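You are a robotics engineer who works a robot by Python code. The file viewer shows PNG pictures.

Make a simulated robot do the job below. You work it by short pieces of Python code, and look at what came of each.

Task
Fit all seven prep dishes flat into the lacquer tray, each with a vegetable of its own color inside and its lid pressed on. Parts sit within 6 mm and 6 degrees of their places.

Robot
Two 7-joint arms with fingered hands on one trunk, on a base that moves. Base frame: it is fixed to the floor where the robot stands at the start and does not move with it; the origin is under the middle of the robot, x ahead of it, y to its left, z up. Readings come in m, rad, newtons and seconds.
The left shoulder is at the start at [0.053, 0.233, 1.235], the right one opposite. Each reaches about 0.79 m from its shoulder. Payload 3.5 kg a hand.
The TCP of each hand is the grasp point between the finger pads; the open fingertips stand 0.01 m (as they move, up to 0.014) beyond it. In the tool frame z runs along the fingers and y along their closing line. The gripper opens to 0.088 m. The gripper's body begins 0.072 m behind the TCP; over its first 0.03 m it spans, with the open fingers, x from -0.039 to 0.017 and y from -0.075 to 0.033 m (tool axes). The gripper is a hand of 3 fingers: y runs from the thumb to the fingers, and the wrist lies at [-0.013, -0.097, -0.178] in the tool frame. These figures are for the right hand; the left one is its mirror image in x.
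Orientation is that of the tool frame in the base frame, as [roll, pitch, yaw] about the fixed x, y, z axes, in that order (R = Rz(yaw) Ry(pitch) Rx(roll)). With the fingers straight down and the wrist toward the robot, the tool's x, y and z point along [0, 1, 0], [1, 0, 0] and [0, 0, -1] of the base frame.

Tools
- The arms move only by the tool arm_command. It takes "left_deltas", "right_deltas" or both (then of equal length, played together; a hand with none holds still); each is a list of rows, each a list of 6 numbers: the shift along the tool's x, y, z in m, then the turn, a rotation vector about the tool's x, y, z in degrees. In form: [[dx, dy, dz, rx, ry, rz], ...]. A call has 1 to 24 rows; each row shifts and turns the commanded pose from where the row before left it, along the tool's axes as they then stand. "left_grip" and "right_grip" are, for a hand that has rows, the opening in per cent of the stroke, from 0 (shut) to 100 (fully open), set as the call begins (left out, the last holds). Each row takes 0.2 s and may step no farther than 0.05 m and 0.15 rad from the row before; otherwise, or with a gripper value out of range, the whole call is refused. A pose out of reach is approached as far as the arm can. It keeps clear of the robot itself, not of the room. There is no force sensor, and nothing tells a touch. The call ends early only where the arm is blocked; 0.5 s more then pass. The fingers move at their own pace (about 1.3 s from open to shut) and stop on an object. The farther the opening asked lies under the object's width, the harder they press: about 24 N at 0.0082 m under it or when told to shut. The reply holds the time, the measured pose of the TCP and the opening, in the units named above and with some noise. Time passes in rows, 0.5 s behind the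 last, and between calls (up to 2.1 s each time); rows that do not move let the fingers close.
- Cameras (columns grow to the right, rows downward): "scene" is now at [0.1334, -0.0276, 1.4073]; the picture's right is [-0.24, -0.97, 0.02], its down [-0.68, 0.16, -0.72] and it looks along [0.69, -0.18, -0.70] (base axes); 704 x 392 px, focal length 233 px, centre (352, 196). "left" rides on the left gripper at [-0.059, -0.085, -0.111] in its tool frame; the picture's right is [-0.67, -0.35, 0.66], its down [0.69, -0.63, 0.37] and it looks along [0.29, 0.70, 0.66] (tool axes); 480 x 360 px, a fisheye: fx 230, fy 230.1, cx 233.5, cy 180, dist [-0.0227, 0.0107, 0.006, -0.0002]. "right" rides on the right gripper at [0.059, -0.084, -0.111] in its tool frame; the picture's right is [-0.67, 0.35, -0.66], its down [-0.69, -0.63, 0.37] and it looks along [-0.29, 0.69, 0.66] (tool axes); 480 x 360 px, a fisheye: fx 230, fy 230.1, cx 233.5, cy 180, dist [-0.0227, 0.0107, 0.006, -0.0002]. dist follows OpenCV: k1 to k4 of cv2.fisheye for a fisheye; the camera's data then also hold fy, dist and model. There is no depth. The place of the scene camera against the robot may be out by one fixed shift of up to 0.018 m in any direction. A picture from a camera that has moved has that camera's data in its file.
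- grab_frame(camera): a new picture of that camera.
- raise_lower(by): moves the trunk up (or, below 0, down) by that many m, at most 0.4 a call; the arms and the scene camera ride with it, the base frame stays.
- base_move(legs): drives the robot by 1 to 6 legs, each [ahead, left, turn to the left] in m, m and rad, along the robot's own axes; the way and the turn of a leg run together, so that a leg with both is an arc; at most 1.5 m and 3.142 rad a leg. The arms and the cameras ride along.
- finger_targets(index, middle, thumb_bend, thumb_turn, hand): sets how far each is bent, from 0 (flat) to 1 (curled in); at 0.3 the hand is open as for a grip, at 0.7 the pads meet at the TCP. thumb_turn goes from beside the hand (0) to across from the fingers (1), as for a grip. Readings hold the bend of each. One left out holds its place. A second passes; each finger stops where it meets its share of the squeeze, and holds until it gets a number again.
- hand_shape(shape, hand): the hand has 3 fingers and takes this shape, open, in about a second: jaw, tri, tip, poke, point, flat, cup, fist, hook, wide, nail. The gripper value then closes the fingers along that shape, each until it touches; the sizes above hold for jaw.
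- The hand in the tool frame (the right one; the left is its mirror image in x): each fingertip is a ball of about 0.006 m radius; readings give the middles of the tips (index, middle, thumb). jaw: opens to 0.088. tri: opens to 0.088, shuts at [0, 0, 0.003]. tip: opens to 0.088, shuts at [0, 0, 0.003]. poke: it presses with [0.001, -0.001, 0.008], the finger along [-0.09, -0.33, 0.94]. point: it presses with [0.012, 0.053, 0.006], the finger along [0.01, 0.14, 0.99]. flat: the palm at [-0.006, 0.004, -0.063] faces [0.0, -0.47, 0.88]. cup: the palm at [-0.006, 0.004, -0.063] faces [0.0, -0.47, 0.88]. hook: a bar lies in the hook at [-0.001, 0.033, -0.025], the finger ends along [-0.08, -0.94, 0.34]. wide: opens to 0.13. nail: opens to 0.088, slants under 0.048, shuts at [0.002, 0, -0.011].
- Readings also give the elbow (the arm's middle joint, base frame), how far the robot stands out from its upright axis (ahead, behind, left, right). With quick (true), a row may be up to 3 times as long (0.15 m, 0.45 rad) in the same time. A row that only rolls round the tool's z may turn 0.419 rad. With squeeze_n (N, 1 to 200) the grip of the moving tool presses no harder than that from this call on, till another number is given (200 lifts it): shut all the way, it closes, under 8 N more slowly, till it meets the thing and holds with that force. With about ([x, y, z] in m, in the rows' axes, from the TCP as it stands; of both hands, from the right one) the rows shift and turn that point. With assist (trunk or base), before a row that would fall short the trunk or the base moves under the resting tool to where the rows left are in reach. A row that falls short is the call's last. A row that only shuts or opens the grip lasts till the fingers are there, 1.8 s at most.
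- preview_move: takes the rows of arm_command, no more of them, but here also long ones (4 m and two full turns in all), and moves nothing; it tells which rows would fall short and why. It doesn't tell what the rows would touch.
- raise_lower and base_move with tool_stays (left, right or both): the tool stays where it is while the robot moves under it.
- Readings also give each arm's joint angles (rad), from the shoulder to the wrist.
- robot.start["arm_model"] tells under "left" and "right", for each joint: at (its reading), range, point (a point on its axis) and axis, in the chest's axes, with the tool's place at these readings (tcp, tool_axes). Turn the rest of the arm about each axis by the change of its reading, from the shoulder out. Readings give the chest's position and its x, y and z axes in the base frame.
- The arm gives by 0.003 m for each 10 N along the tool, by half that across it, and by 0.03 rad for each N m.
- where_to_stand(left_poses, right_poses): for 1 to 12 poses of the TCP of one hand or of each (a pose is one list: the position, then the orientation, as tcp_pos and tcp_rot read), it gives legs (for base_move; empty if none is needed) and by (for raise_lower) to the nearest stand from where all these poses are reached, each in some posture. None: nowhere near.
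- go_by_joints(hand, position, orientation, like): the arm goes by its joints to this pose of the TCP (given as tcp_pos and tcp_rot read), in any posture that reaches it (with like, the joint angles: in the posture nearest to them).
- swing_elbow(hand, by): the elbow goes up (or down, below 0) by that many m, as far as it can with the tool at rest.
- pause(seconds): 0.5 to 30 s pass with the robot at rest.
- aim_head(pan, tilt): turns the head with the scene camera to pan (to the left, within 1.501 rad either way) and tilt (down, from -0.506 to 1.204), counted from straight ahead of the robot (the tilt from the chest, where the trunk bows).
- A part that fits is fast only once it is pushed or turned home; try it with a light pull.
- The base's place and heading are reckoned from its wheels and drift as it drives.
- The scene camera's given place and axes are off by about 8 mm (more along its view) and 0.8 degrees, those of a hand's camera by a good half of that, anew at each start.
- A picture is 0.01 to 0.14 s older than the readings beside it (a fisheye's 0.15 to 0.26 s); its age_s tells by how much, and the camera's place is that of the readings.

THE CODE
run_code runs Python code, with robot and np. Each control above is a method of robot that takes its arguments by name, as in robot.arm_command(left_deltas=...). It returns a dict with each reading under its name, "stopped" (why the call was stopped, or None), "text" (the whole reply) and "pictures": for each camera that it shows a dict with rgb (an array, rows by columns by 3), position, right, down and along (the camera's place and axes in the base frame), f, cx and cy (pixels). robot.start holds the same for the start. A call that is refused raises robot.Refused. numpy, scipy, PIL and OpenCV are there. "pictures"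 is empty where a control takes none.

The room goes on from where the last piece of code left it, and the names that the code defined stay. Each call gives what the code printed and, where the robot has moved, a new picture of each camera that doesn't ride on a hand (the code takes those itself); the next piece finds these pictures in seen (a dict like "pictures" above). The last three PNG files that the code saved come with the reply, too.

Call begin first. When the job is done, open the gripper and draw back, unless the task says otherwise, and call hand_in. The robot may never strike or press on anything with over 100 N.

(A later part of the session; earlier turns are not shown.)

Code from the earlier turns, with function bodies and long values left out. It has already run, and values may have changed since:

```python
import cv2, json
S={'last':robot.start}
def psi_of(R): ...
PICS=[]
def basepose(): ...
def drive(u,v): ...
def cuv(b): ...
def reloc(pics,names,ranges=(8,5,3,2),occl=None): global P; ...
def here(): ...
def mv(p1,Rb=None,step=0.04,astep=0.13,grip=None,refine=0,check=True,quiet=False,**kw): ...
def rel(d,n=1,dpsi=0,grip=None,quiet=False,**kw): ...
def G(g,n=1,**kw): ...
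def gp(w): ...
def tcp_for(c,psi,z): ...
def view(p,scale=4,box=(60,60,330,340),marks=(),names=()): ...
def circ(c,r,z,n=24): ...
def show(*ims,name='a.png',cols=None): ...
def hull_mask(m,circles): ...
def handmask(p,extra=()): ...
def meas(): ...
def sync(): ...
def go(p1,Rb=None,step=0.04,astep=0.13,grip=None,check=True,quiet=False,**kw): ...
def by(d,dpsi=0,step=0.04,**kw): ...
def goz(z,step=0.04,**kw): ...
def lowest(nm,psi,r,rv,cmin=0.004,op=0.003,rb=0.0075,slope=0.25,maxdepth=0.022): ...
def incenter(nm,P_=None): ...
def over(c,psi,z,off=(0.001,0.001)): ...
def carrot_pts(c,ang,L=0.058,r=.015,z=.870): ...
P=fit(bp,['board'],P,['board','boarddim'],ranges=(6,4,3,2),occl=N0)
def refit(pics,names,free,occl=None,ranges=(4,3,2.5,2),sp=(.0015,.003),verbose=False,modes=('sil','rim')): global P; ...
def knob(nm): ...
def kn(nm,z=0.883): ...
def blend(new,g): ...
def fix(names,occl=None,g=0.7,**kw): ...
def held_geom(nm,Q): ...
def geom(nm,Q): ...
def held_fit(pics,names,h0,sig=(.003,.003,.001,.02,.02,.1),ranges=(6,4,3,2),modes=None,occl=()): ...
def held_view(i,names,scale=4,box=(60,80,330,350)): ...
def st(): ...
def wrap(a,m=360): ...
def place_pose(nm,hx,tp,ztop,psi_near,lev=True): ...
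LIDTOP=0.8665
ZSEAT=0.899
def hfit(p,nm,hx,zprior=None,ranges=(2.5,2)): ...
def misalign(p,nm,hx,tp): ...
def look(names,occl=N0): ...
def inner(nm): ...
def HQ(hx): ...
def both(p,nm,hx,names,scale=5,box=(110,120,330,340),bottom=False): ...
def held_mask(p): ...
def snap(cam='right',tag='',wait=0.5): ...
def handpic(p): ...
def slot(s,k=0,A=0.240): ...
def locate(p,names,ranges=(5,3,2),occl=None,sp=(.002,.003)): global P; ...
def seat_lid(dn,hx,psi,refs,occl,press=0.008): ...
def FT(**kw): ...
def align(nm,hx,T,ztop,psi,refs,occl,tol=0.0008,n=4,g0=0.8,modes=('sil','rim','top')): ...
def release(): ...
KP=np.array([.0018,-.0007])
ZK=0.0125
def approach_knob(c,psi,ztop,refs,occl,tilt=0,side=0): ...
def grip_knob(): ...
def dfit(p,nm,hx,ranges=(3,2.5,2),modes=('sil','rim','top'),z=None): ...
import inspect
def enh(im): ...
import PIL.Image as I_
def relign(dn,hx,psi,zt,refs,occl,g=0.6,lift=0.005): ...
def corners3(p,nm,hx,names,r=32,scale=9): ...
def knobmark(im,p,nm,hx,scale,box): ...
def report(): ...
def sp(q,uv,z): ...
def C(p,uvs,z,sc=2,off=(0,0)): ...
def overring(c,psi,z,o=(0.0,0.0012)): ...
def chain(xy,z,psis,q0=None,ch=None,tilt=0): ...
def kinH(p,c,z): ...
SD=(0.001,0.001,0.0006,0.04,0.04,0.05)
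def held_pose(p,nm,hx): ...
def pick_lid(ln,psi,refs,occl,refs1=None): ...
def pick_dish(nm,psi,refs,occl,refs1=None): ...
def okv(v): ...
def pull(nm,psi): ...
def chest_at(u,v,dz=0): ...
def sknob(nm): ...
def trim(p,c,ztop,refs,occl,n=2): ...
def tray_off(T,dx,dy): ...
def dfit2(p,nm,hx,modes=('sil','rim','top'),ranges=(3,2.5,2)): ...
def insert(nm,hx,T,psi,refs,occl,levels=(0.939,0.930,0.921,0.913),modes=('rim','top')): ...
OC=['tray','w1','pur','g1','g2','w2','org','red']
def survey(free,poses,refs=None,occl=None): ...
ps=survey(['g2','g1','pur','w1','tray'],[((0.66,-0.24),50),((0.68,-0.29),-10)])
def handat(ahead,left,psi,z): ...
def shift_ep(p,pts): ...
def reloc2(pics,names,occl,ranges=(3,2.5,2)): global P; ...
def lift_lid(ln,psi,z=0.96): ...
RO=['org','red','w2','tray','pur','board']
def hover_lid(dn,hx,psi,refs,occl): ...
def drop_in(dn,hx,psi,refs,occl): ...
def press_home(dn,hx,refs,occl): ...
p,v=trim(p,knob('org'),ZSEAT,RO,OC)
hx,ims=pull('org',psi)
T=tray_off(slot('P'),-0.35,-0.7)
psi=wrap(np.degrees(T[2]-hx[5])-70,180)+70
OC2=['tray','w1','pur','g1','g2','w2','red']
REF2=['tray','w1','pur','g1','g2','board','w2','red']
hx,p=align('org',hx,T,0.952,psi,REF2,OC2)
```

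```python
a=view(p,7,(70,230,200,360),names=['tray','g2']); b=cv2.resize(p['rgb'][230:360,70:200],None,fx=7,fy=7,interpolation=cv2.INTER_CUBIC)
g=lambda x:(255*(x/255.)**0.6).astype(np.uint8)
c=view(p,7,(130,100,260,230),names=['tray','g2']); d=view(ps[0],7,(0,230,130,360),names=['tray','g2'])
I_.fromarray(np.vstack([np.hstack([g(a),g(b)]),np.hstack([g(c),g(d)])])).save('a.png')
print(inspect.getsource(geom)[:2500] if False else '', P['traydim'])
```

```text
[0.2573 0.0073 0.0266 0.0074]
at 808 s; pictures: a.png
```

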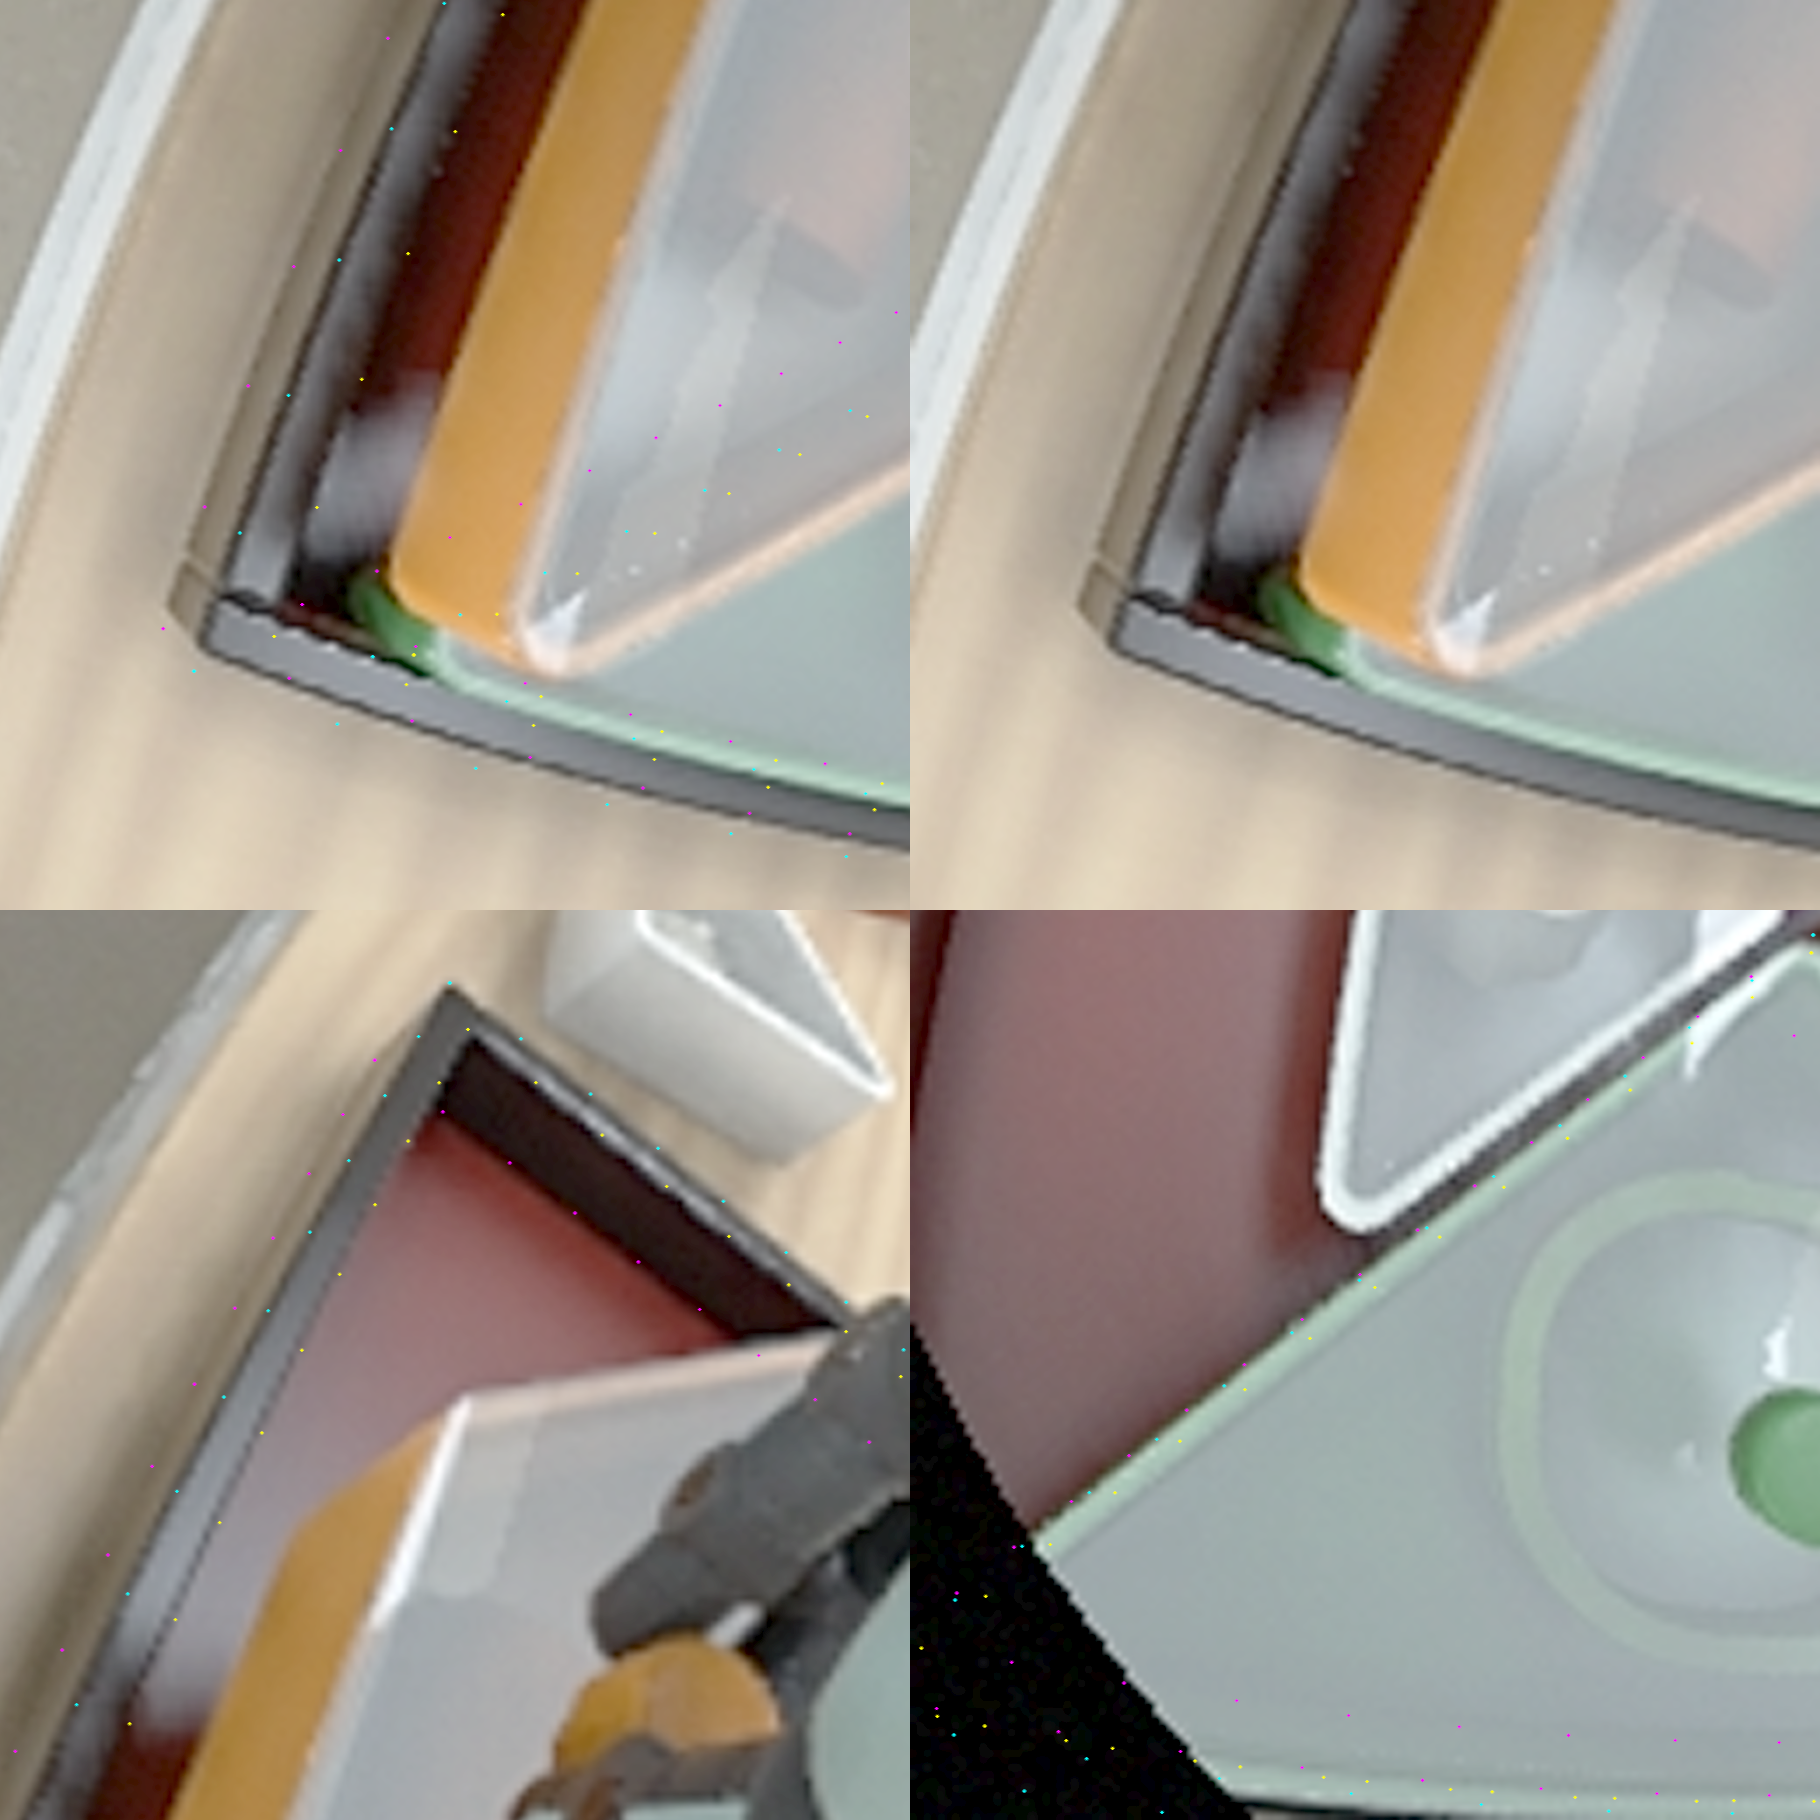

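```python
T=tray_off(slot('P'),-0.35,0.2); P['org']=T.copy()
go(*place_pose('org',hx,T,0.950,psi),quiet=True)
ok,qs,hx=insert('org',hx,T,psi,REF2,OC2,levels=(0.940,0.931,0.922,0.913)); st(); print(ok)
show(both(qs[-1],'org',hx,['tray','w1','pur','g2'],4,(20,40,380,360),False))
```

```text
vis [ 0.5261 -0.2417  0.9518] psi 67.03 corr [ 0.5  3.1 -1.3] [-0.   -0.03  0.01] vs est [-0.  -0.7 -0.2] n 364 med 0.23
held xyz [  3.3  -1.4 -12.2] tilt [ 0.37 -0.5 ] theta -167.24 n 75 med 0.12
  part vs target: dxy mm [ 0.  -0.7] top z 0.9398 dth -0.16 tilt [-0.1  0. ]
vis [ 0.5269 -0.2402  0.9427] psi 67.04 corr [ 1.3  2.4 -1.3] [-0.05 -0.07  0.04] vs est [ 0.7  0.8 -0.4] n 337 med 0.21
held xyz [  3.3  -1.3 -12.2] tilt [ 0.23 -0.17] theta -167.28 n 75 med 0.10
  part vs target: dxy mm [0.7 0.8] top z 0.9306 dth -0.15 tilt [-0.1 -0. ]
vis [ 0.5257 -0.2409  0.9338] psi 67.02 corr [ 0.5  1.6 -1.5] [-0.08 -0.01  0.04] vs est [-0.5  0.1 -0.3] n 329 med 0.19
held xyz [  3.4  -1.3 -12.1] tilt [-0.04 -0.1 ] theta -167.37 n 74 med 0.08
  part vs target: dxy mm [-0.5  0.1] top z 0.9217 dth -0.17 tilt [-0.2 -0. ]
vis [ 0.5254 -0.2404  0.9256] psi 66.99 corr [ 0.8  2.7 -0.2] [ 0.06 -0.07  0.07] vs est [-0.7  0.6  0.5] n 314 med 0.22
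held xyz [  3.3  -1.2 -12.2] tilt [-0.09  0.17] theta -167.35 n 74 med 0.18
  part vs target: dxy mm [-0.7  0.6] top z 0.9136 dth -0.20 tilt [-0.1 -0. ]
vis [ 0.5256 -0.2428  0.9198] psi 67.56 corr [-0.4  0.5 -0.1] [-0.08  0.    0.09] vs est [-0.6 -1.9  1.7] n 306 med 0.19
   cmd z 0.9181  give 1.7 mm
  part vs target: dxy mm [-0.6 -1.8] top z 0.9077 dth 0.36 tilt [-0.  0.]
t 815.5 w 0.0105 [0.61, 0.62, 0.7, 1.0] [[4.6, 14.4, 4.1], [-8.6, 14.6, 3.6], [0.1, -9.3, 3.8]]
True
at 816 s; pictures: scene, a.png
```

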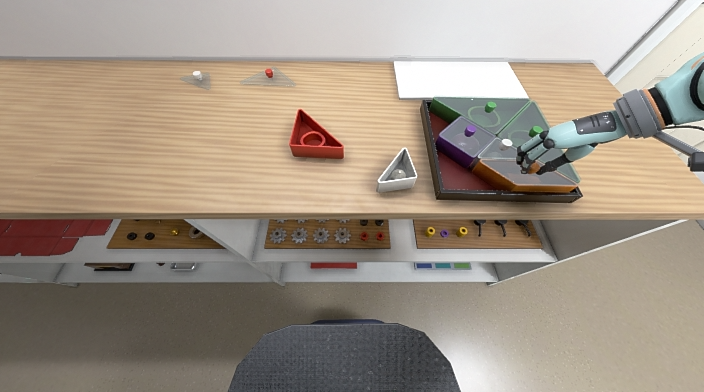

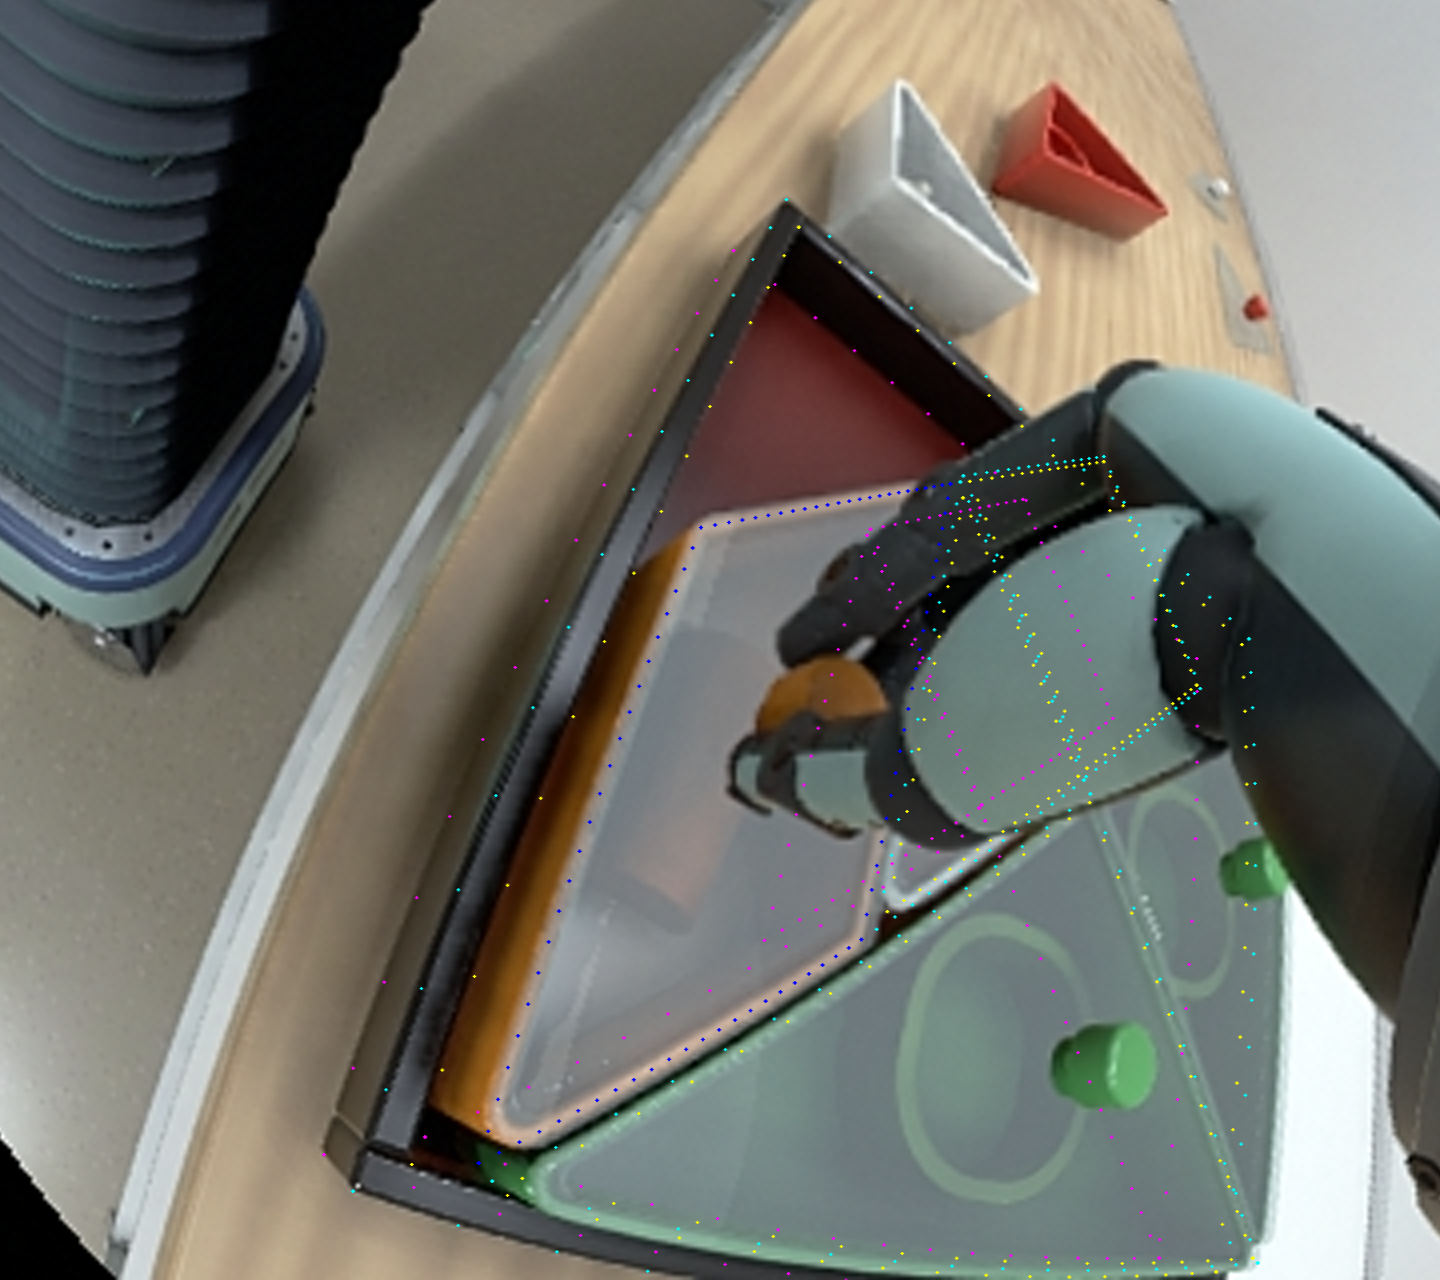

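```python
release(); by([0,0,0.045],quiet=True)
OC=['tray','w1','pur','g1','g2','w2','org','red']; REF=['tray','w1','pur','g1','g2','board','org','w2','red']
ps=survey(['org','g2','g1','pur','w1','tray'],[((0.63,-0.22),55),((0.65,-0.24),10)])
show(*[view(q,2,(0,0,480,360),names=['g1','g2','tray','pur','w1','org']) for q in ps])
q0=np.array([1.4,1.0,-1.2,1.7,1.5,-1.5,1.0])
print('lid_red',cuv(knob('lid_red')),np.degrees(P['lid_red'][2]),np.degrees(P['red'][2]))
for u,v in ((0.32,0.45),(0.32,0.55)):
    print(u,v,'lid',chain(knob('lid_red'),0.879,range(0,-61,-15),q0=q0,ch=chest_at(u,v)),'dish',chain(knob('red'),0.912,range(45,136,15),q0=q0,ch=chest_at(u,v)))
for u,v in ((0.36,0.25),(0.40,0.15),(0.40,0.0)):
    print(u,v,'dish',chain(knob('red'),0.912,range(45,136,15),q0=q0,ch=chest_at(u,v)),'slot',chain(sknob('red'),0.92,range(45,136,15),q0=q0,ch=chest_at(u,v)))
```

```text
t 816.7 w 0.0249 [0.6, 0.61, 0.58, 1.0] [[4.8, 17.1, 3.4], [-9.2, 17.0, 3.1], [-1.5, -21.8, 1.3]]
t 817.6 w 0.034 [0.55, 0.55, 0.53, 1.0] [[5.6, 21.8, 3.7], [-10.2, 21.8, 3.1], [-3.0, -26.3, 1.3]]
vis [ 0.6298 -0.2196  1.0016] psi 55.32 corr [ 0.5  1.2 -0.3] [0.1  0.02 0.1 ] vs est [ 0.2 -0.3  0.6] n 646 med 0.19
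vis [ 0.6508 -0.24    0.999 ] psi 10.19 corr [ 0.1  0.7 -1.8] [0.2  0.16 0.14] vs est [ 0.1 -0.  -1.8] n 446 med 0.21
org [ 0.5284 -0.2396  1.4026] moved [-0.1 -0.9] 0.4 deg sd [0.5 0.4 2.7]
g2 [ 0.6084 -0.3032 -2.5303] moved [-1.   0.3] 0.0 deg sd [0.5 0.4 2.8]
g1 [ 0.701  -0.2391 -0.9629] moved [-0.6  0.1] -0.0 deg sd [0.5 0.4 3. ]
pur [ 0.6313 -0.1664  0.6095] moved [-0.2  0.3] 0.2 deg sd [0.4 0.4 5.6]
w1 [ 0.582  -0.2178  2.1836] moved [-0.6  0.3] -0.2 deg sd [0.4 0.4 5.3]
tray [ 0.6224 -0.2249 -0.1759] moved [-0.3  0.3] 0.0 deg sd [0.5 0.3 2.7]
n [855, 664] med [0.16, 0.2]
w1 S1 off (tray axes) mm [-1.  -0.1] deg 0.2
pur Q off (tray axes) mm [-1.5 -0.8] deg 0.0
g1 L2 off (tray axes) mm [-0.2 -0.3] deg -0.1
g2 L1 off (tray axes) mm [-0.1  0.4] deg 0.1
org P off (tray axes) mm [ 0.  -0.9] deg 0.4
lid_red [-0.4036  0.3111] 123.3590356741298 -102.07499034919661
0.32 0.45 lid 0:1.0/1.05/1.0 -15:1.0/1.05/1.0 -30:0.9/1.05/0.9 -45:0.8/1.05/0.7 -60:0.4/1.07/0.4 dish 45:2.0/1.12/0.5 60:1.9/1.08/0.6 75:1.8/1.04/0.5 90:1.6/1.03/0.4 105:1.5/1.04/0.2 120:1.5/1.07/0.1 135:!
0.32 0.55 lid 0:1.0/1.05/1.0 -15:1.1/1.05/1.0 -30:1.0/1.04/1.0 -45:0.9/1.04/0.9 -60:0.8/1.05/0.7 dish 45:1.8/1.13/0.5 60:1.6/1.06/0.5 75:1.5/1.02/0.4 90:1.4/1.03/0.2 105:! 120:! 135:!
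0.36 0.25 dish 45:1.9/1.06/0.6 60:1.8/1.05/0.7 75:1.7/1.04/0.8 90:1.5/1.03/0.6 105:1.4/1.02/0.5 120:1.2/1.03/0.3 135:1.1/1.05/0.2 slot 45:2.0/1.20/0.3 60:1.9/1.17/0.2 75:1.8/1.06/0.3 90:1.7/1.05/0.2 105:! 120:! 135:!
0.4 0.15 dish 45:1.6/1.06/1.0 60:1.4/1.05/1.0 75:1.3/1.04/0.9 90:1.1/1.03/0.8 105:0.9/1.04/0.7 120:0.7/1.06/0.6 135:! slot 45:2.1/1.13/0.5 60:1.9/1.09/0.6 75:1.8/1.05/0.5 90:1.7/1.03/0.3 105:1.6/1.04/0.2 120:! 135:!
0.4 0.0 dish 45:1.1/1.07/0.6 60:1.0/1.07/0.5 75:0.8/1.07/0.5 90:0.3/1.10/0.2 105:! 120:! 135:! slot 45:2.1/1.08/0.4 60:2.0/1.07/0.5 75:1.9/1.05/0.6 90:1.8/1.04/0.6 105:1.7/1.03/0.4 120:1.6/1.04/0.3 135:1.5/1.06/0.1
at 825 s; pictures: scene, a.png
```

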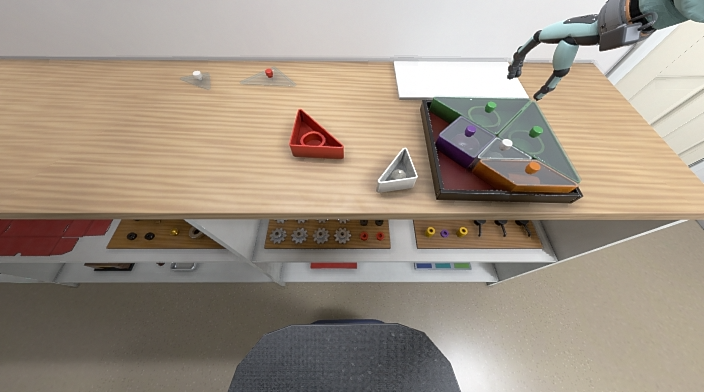

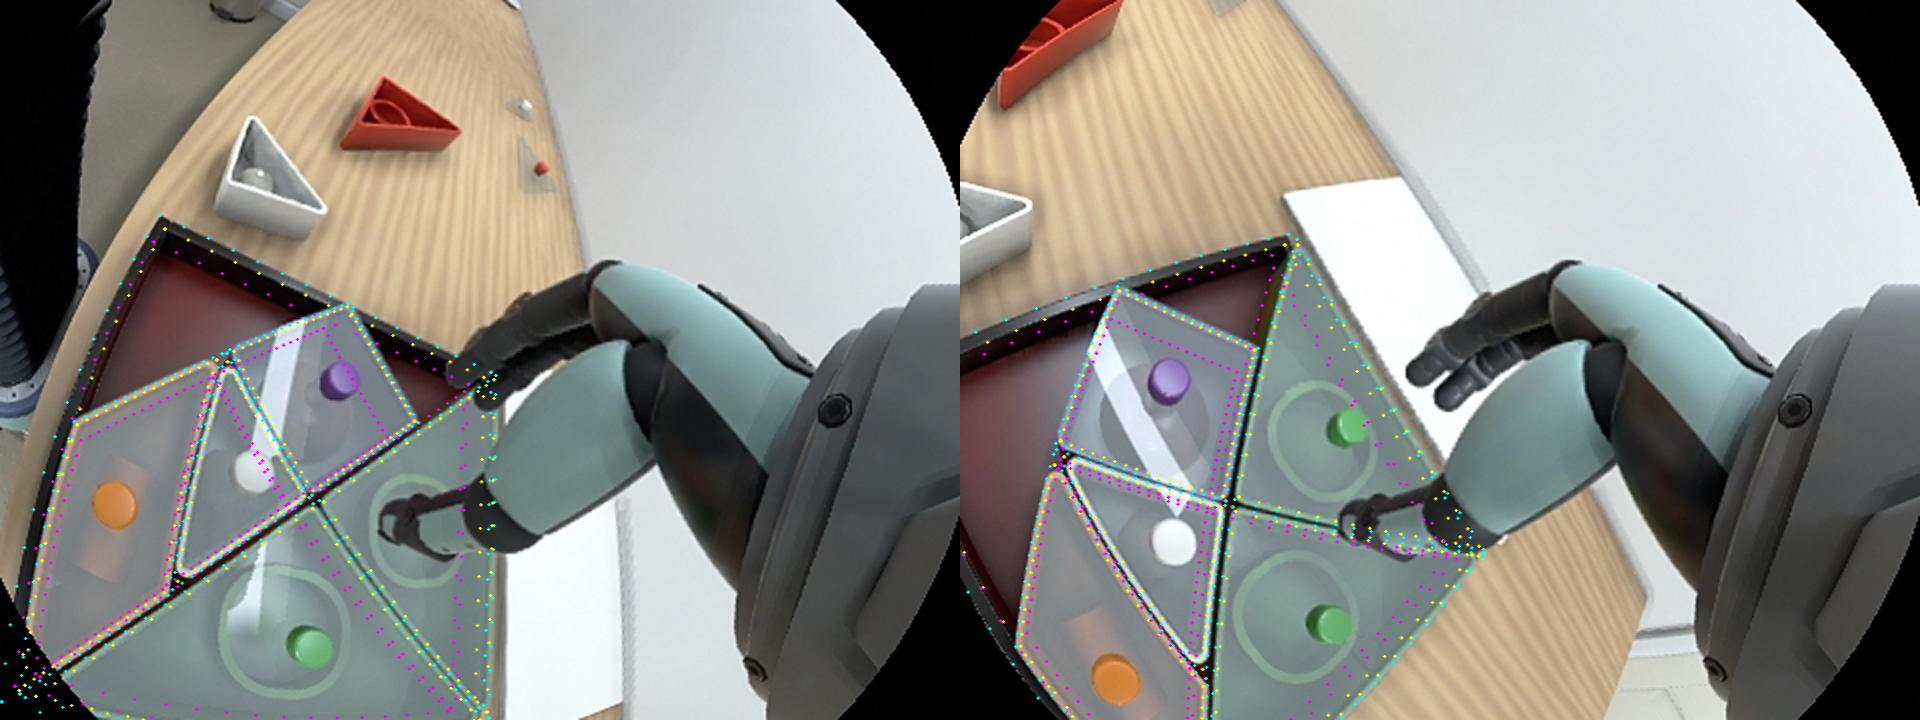

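```python
u,v=0.32,0.39
print('lid',chain(knob('lid_red'),0.879,range(0,-46,-15),q0=q0,ch=chest_at(u,v)),'dish',chain(knob('red'),0.912,range(60,131,10),q0=q0,ch=chest_at(u,v)))
go(*handat(0.56,-0.22,15,1.01),grip=gp(0.036),quiet=True)
r=drive(u,v); sync(); print(S['est'][0],psi_of(S['est'][1]))
pa=snap(); RR=['red','lid_red','lid_w2','board','w2']; OX=['red','w2','tray']
show(view(pa,3,(0,0,480,360),names=RR))
```

```text
lid 0:0.9/1.06/0.9 -15:0.9/1.06/0.8 -30:0.7/1.06/0.7 -45:0.5/1.07/0.4 dish 60:1.9/1.09/0.6 70:1.9/1.06/0.6 80:1.8/1.04/0.6 90:1.7/1.03/0.5 100:1.6/1.03/0.3 110:1.6/1.03/0.2 120:1.5/1.05/0.1 130:!
legs [[0.057, 0.289, 0.0]] now [0.3155 0.3825] -0.15051966086164964 stands out [0.615, 0.255, 0.563, 0.537]
[0.7649 0.1296 1.0114] 14.201781866840252
at 829 s; pictures: scene, a.png
```

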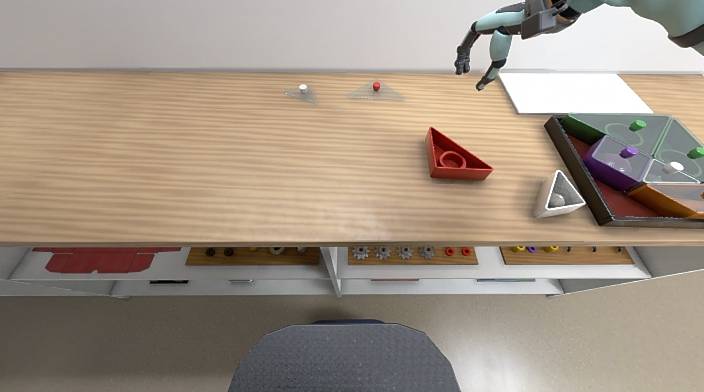

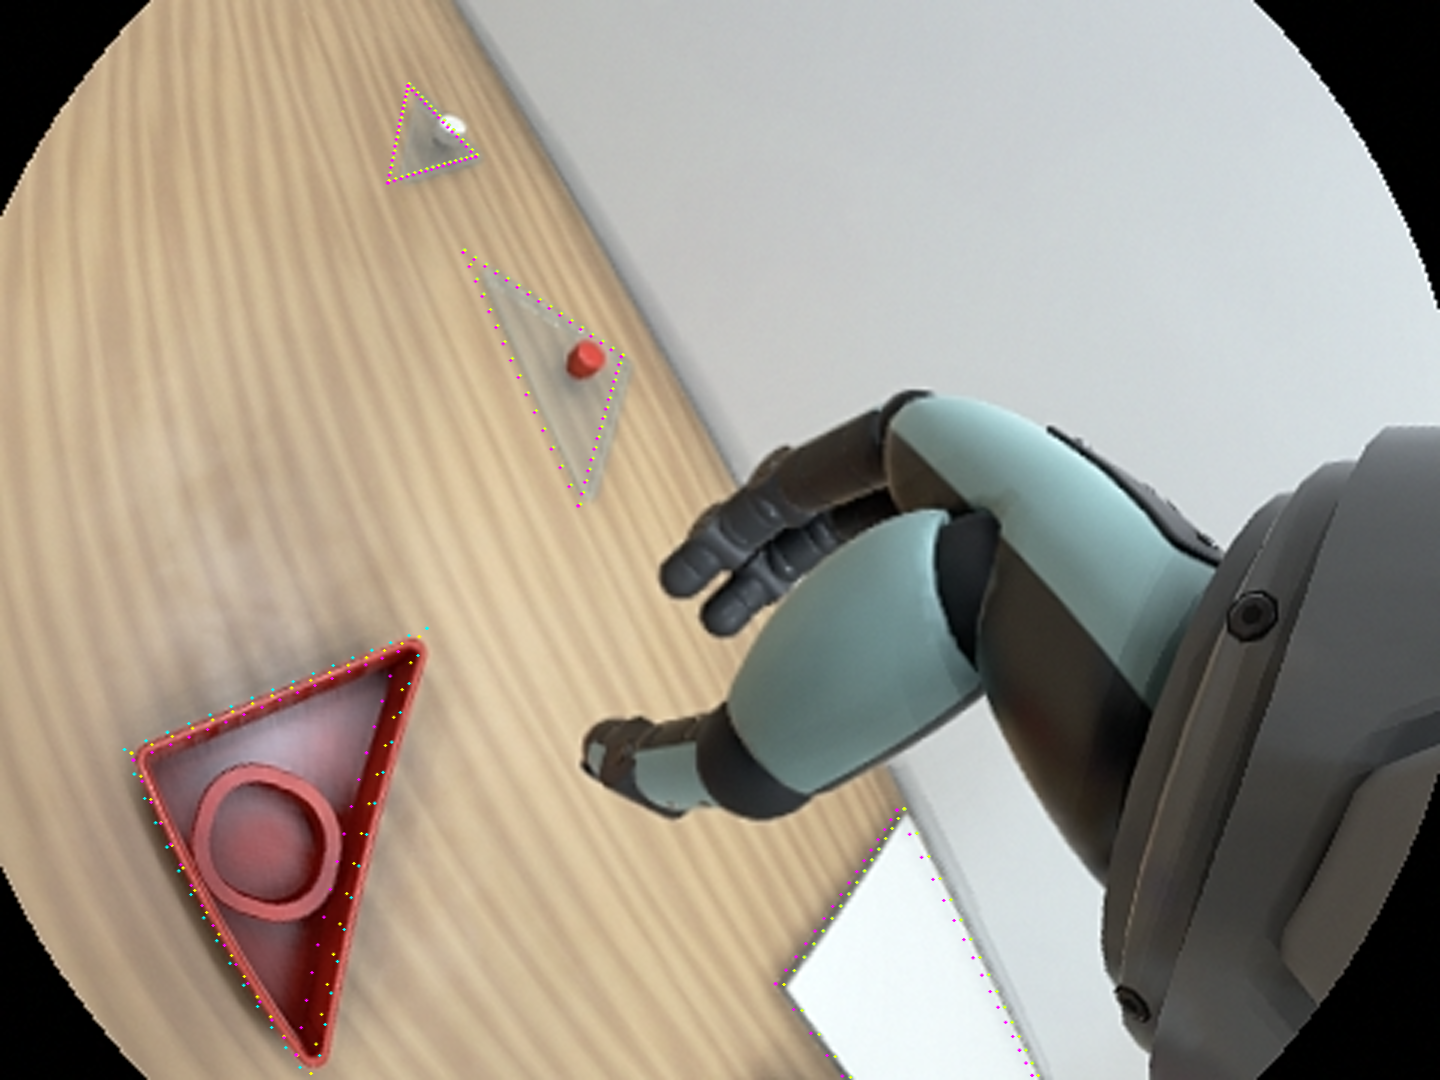

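```python
reloc([pa],['red','board'],occl=OX,ranges=(6,4,2)); reloc2([pa],RR,OX); print(cuv(basepose()),basepose()[2])
refit([pa],RR,['red'],occl=OX,modes=('sil','rim','grad')); a=view(pa,2,(0,0,480,360),names=RR)
psi=-25
p,v=pick_lid('lid_red',psi,RR,OX,['lid_red','lid_w2','board'])
p,v=trim(p,knob('lid_red'),LIDTOP,['lid_red','lid_w2','board'],OX)
show(a,view(p,3,(40,100,360,340),marks=[circ(knob('lid_red'),.009,LIDTOP+.017)],names=RR))
```

```text
ep6 [0.0225 0.0172 0.0373] n [130] med [0.2]
ep6 [0.0207 0.0176 0.0445] n [335] med [0.3]
[0.3196 0.3796] -0.14149030129799572
red [ 0.6935  0.146  -1.7728] moved [-0.6 -0.1] 0.5 deg sd [0.5 0.7 4.4]
n [340] med [0.21]
go [0.9491 0.2491 0.95  ] psi -25.0 read-err [-3.2 -1.1  2.4] [-0.21  0.16  0.05] w 0.0358 elb 1.11
vis [0.9451 0.253  0.9495] psi -24.90 corr [-1.4  1.5 -2.6] [0.06 0.02 0.07] vs est [-2.4  4.4 -1.7] n 168 med 0.17
lid_red [0.9418 0.2489 2.1537] moved [ 0.6 -1. ] 0.0 deg sd [0.5 0.5 3.3]
n [168] med [0.1]
vis [0.9476 0.2494 0.91  ] psi -24.84 corr [-1.7  1.3 -1.2] [0.07 0.04 0.06] vs est [0.5 0.3 1. ] n 133 med 0.09
vis [0.9482 0.2486 0.8945] psi -25.36 corr [-0.2  2.2 -0.6] [0.05 0.01 0.04] vs est [ 1.1 -0.5 -1.5] n 116 med 0.10
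vis [0.9485 0.2489 0.8786] psi -24.89 corr [-1.1  1.9 -0.5] [0.   0.04 0.03] vs est [ 1.4 -0.2 -0.4] n 106 med 0.14
knob in H [  0.4  -1.3 -12.1]
knob in H [  0.4  -1.3 -12.1]
vis [0.9463 0.2492 0.8789] psi -24.87 corr [-1.   2.2 -1.4] [0.02 0.04 0.01] vs est [ 0.2  0.2 -0.4] n 102 med 0.17
knob in H [  2.5  -0.7 -12.4]
at 837 s; pictures: scene, a.png
```

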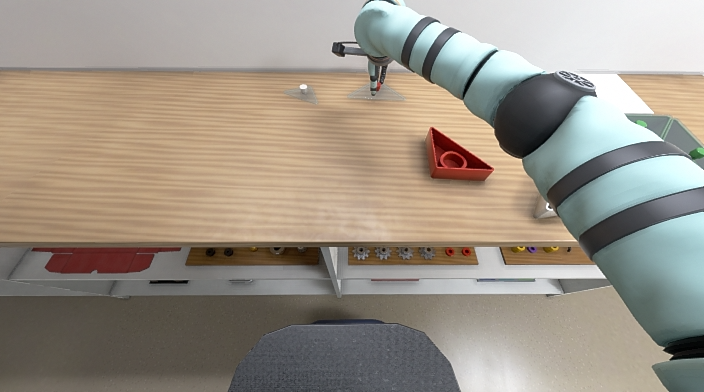

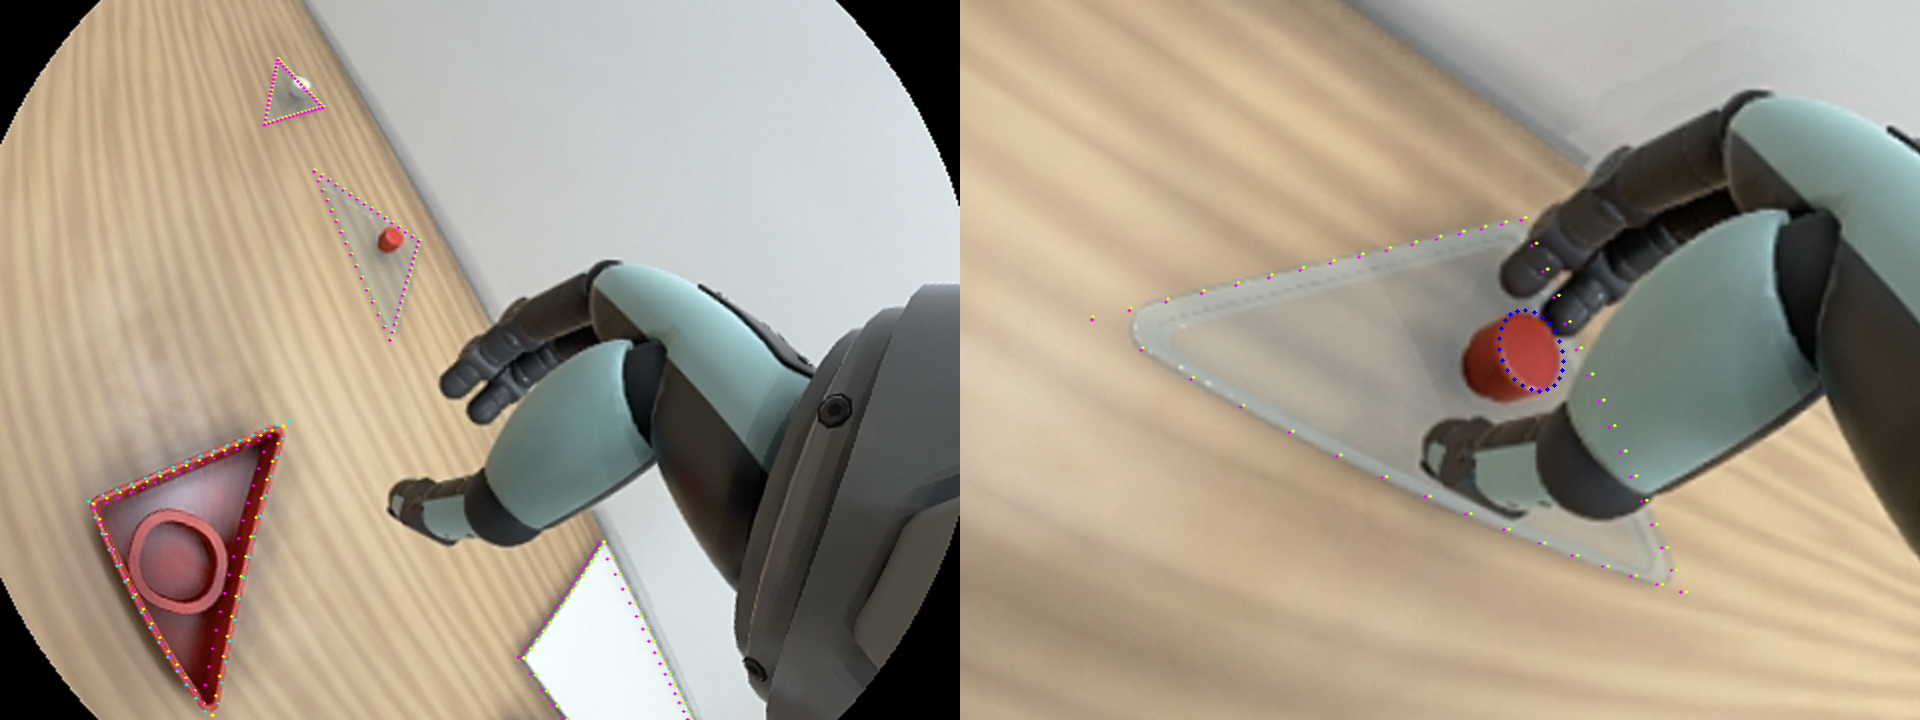

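```python
hx,p=lift_lid('lid_red',psi,0.95)
psi=wrap(np.degrees(P['red'][2]-hx[5])-110,360)+110; print(psi)
go(*over([0.84,0.24],0,0.955),step=0.02,astep=0.08,quiet=True)
go(*over(knob('red')+[0.06,0.085],psi,0.955),step=0.02,astep=0.08)
S['held']=('lid_red',hx); pg=fix(['red','w2','lid_w2','tray'],occl=OX,g=0.8); S['held']=None
hx=held_fit([snap()],['lid_red'],hx,SD,ranges=(4,2.5,2),modes=('grad',)); st()
show(both(pg,'lid_red',hx,['red','w2','tray','lid_w2'],3,(0,0,480,360)))
```

```text
t 838.3 w 0.0243 [0.6, 0.59, 0.55, 1.0] [[5.4, 16.6, 3.5], [-8.7, 18.2, 2.6], [0.2, -22.4, 2.5]]
t 839.6 w 0.0107 [0.61, 0.62, 0.69, 1.0] [[5.0, 15.4, 3.0], [-9.9, 14.9, 4.0], [1.1, -10.3, 2.5]]
t 840.1 w 0.0103 [0.61, 0.61, 0.69, 1.0] [[5.2, 15.5, 4.5], [-8.8, 14.8, 5.7], [1.1, -9.4, 3.1]]
held xyz [  3.5  -1.2 -12.2] tilt [ 0.37 -0.15] theta 146.92 sd [0.34 0.31 0.56] [0.71 1.47 0.33] n [105] med [0.11]
held xyz [  2.8  -1.6 -12.2] tilt [-1.15 -0.73] theta 147.43 sd [0.47 0.7  0.57] [1.26 1.96 0.55] n [42] med [0.59]
held xyz [  3.5  -1.  -12.2] tilt [-0.36 -0.42] theta 150.23 sd [0.43 0.51 0.57] [0.87 1.95 0.37] n [56] med [0.41]
t 844.0 w 0.0092 [0.64, 0.6, 0.69, 1.0] [[4.7, 12.9, 2.7], [-10.2, 16.0, 4.8], [-2.9, -10.0, 2.7]]
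108.19882161429587
go [0.7485 0.2373 0.955 ] psi 108.2 read-err [-0.5 -1.7 -0.7] [-0.32 -0.02  0.07] w 0.009 elb 1.06
vis [0.749  0.2367 0.9553] psi 108.29 corr [0.6 0.1 1.1] [ 0.15 -0.17  0.03] vs est [0.8 0.4 0.7] n 176 med 0.22
held xyz [  2.9  -0.9 -12.5] tilt [ 2.26 -0.69] theta 153.78 sd [0.4  0.35 0.58] [0.85 2.14 0.46] n [71] med [0.6]
t 852.1 w 0.009 [0.65, 0.6, 0.69, 1.0] [[4.7, 12.9, 2.7], [-10.2, 16.0, 4.8], [-2.9, -10.0, 2.7]]
at 852 s; pictures: scene, a.png
```

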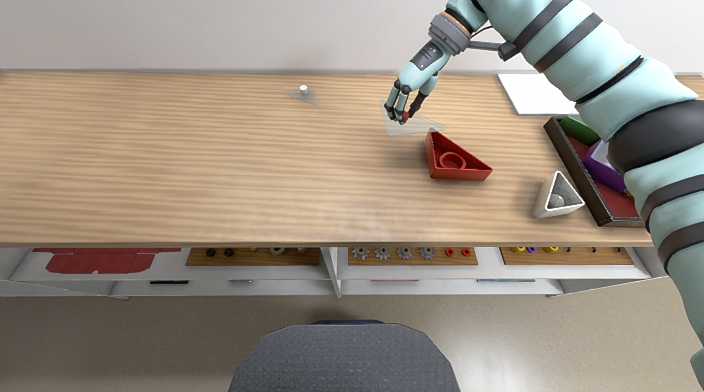

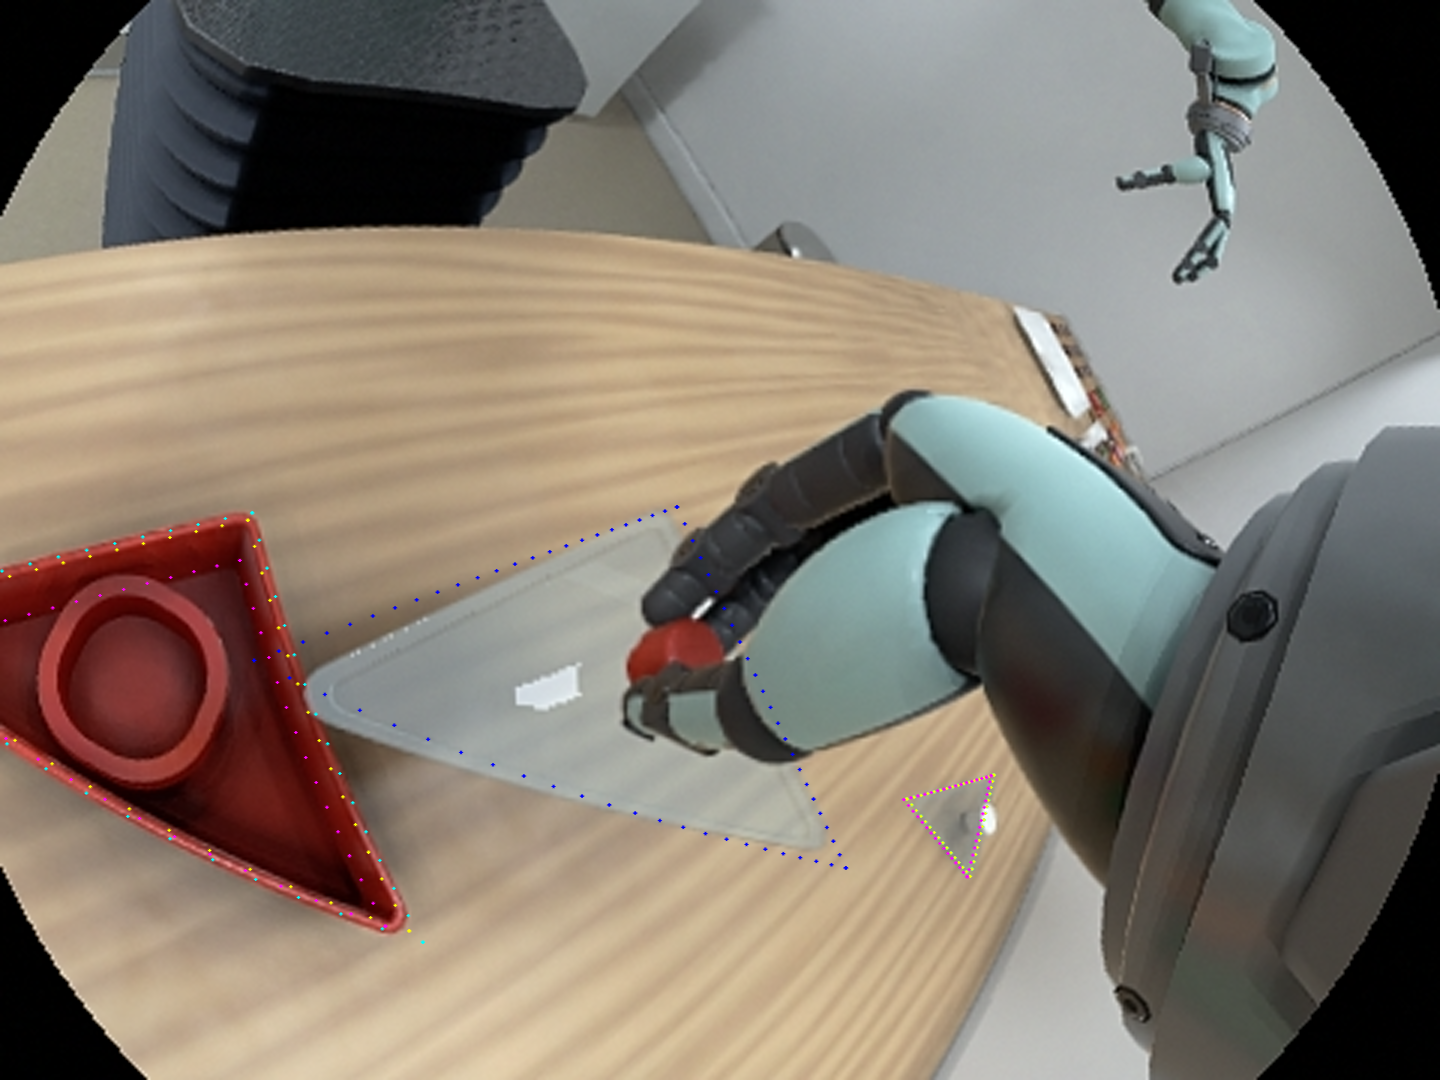

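```python
import io,contextlib
def multi_hfit(p,ln,hx,dth=(-8,-4,0,4,8,12),tl=((0,0),(5,0),(-5,0),(10,0))):
    best=[]
    for d in dth:
        for tx,ty in tl:
            h=np.array([*KP,-ZK,np.radians(tx),np.radians(ty),hx[5]+np.radians(d)])
            with contextlib.redirect_stdout(io.StringIO()):
                try: h=held_fit([p],[ln],h,(0.002,0.002,0.0008,0.08,0.08,0.1),ranges=(5,3,2),modes=('grad',))
                except Exception: continue
            r=abs(S['rr'][0]); best.append(((r<0.4).sum(),h))
    best.sort(key=lambda x:-x[0])
    for n,h in best[:3]: print(n,(h[:3]*1000).round(1),np.degrees(h[3:]).round(1))
    return best[0][1]
p=snap(); hx=multi_hfit(p,'lid_red',hx); st()
ids=[q['id'] for q in PICS[-6:]]
ims=[cv2.resize(PICS[i]['rgb'][150:300,70:300],None,fx=2.7,fy=2.7,interpolation=cv2.INTER_CUBIC) for i in ids]
I_.fromarray(np.vstack([np.hstack(ims[:3]),np.hstack(ims[3:])])).save('b.png')
show(both(p,'lid_red',hx,[],5,(70,140,310,310)))
```

```text
94 [  3.   -1.9 -12.4] [  5.7  -0.1 157.7]
93 [  2.9  -1.8 -12.6] [  5.2   1.2 157.7]
93 [  2.9  -1.8 -12.5] [  5.4   0.7 157.7]
t 852.6 w 0.009 [0.65, 0.6, 0.69, 1.0] [[4.7, 12.9, 2.7], [-10.2, 16.0, 4.8], [-2.9, -10.0, 2.7]]
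at 853 s; pictures: scene, b.png, a.png
```

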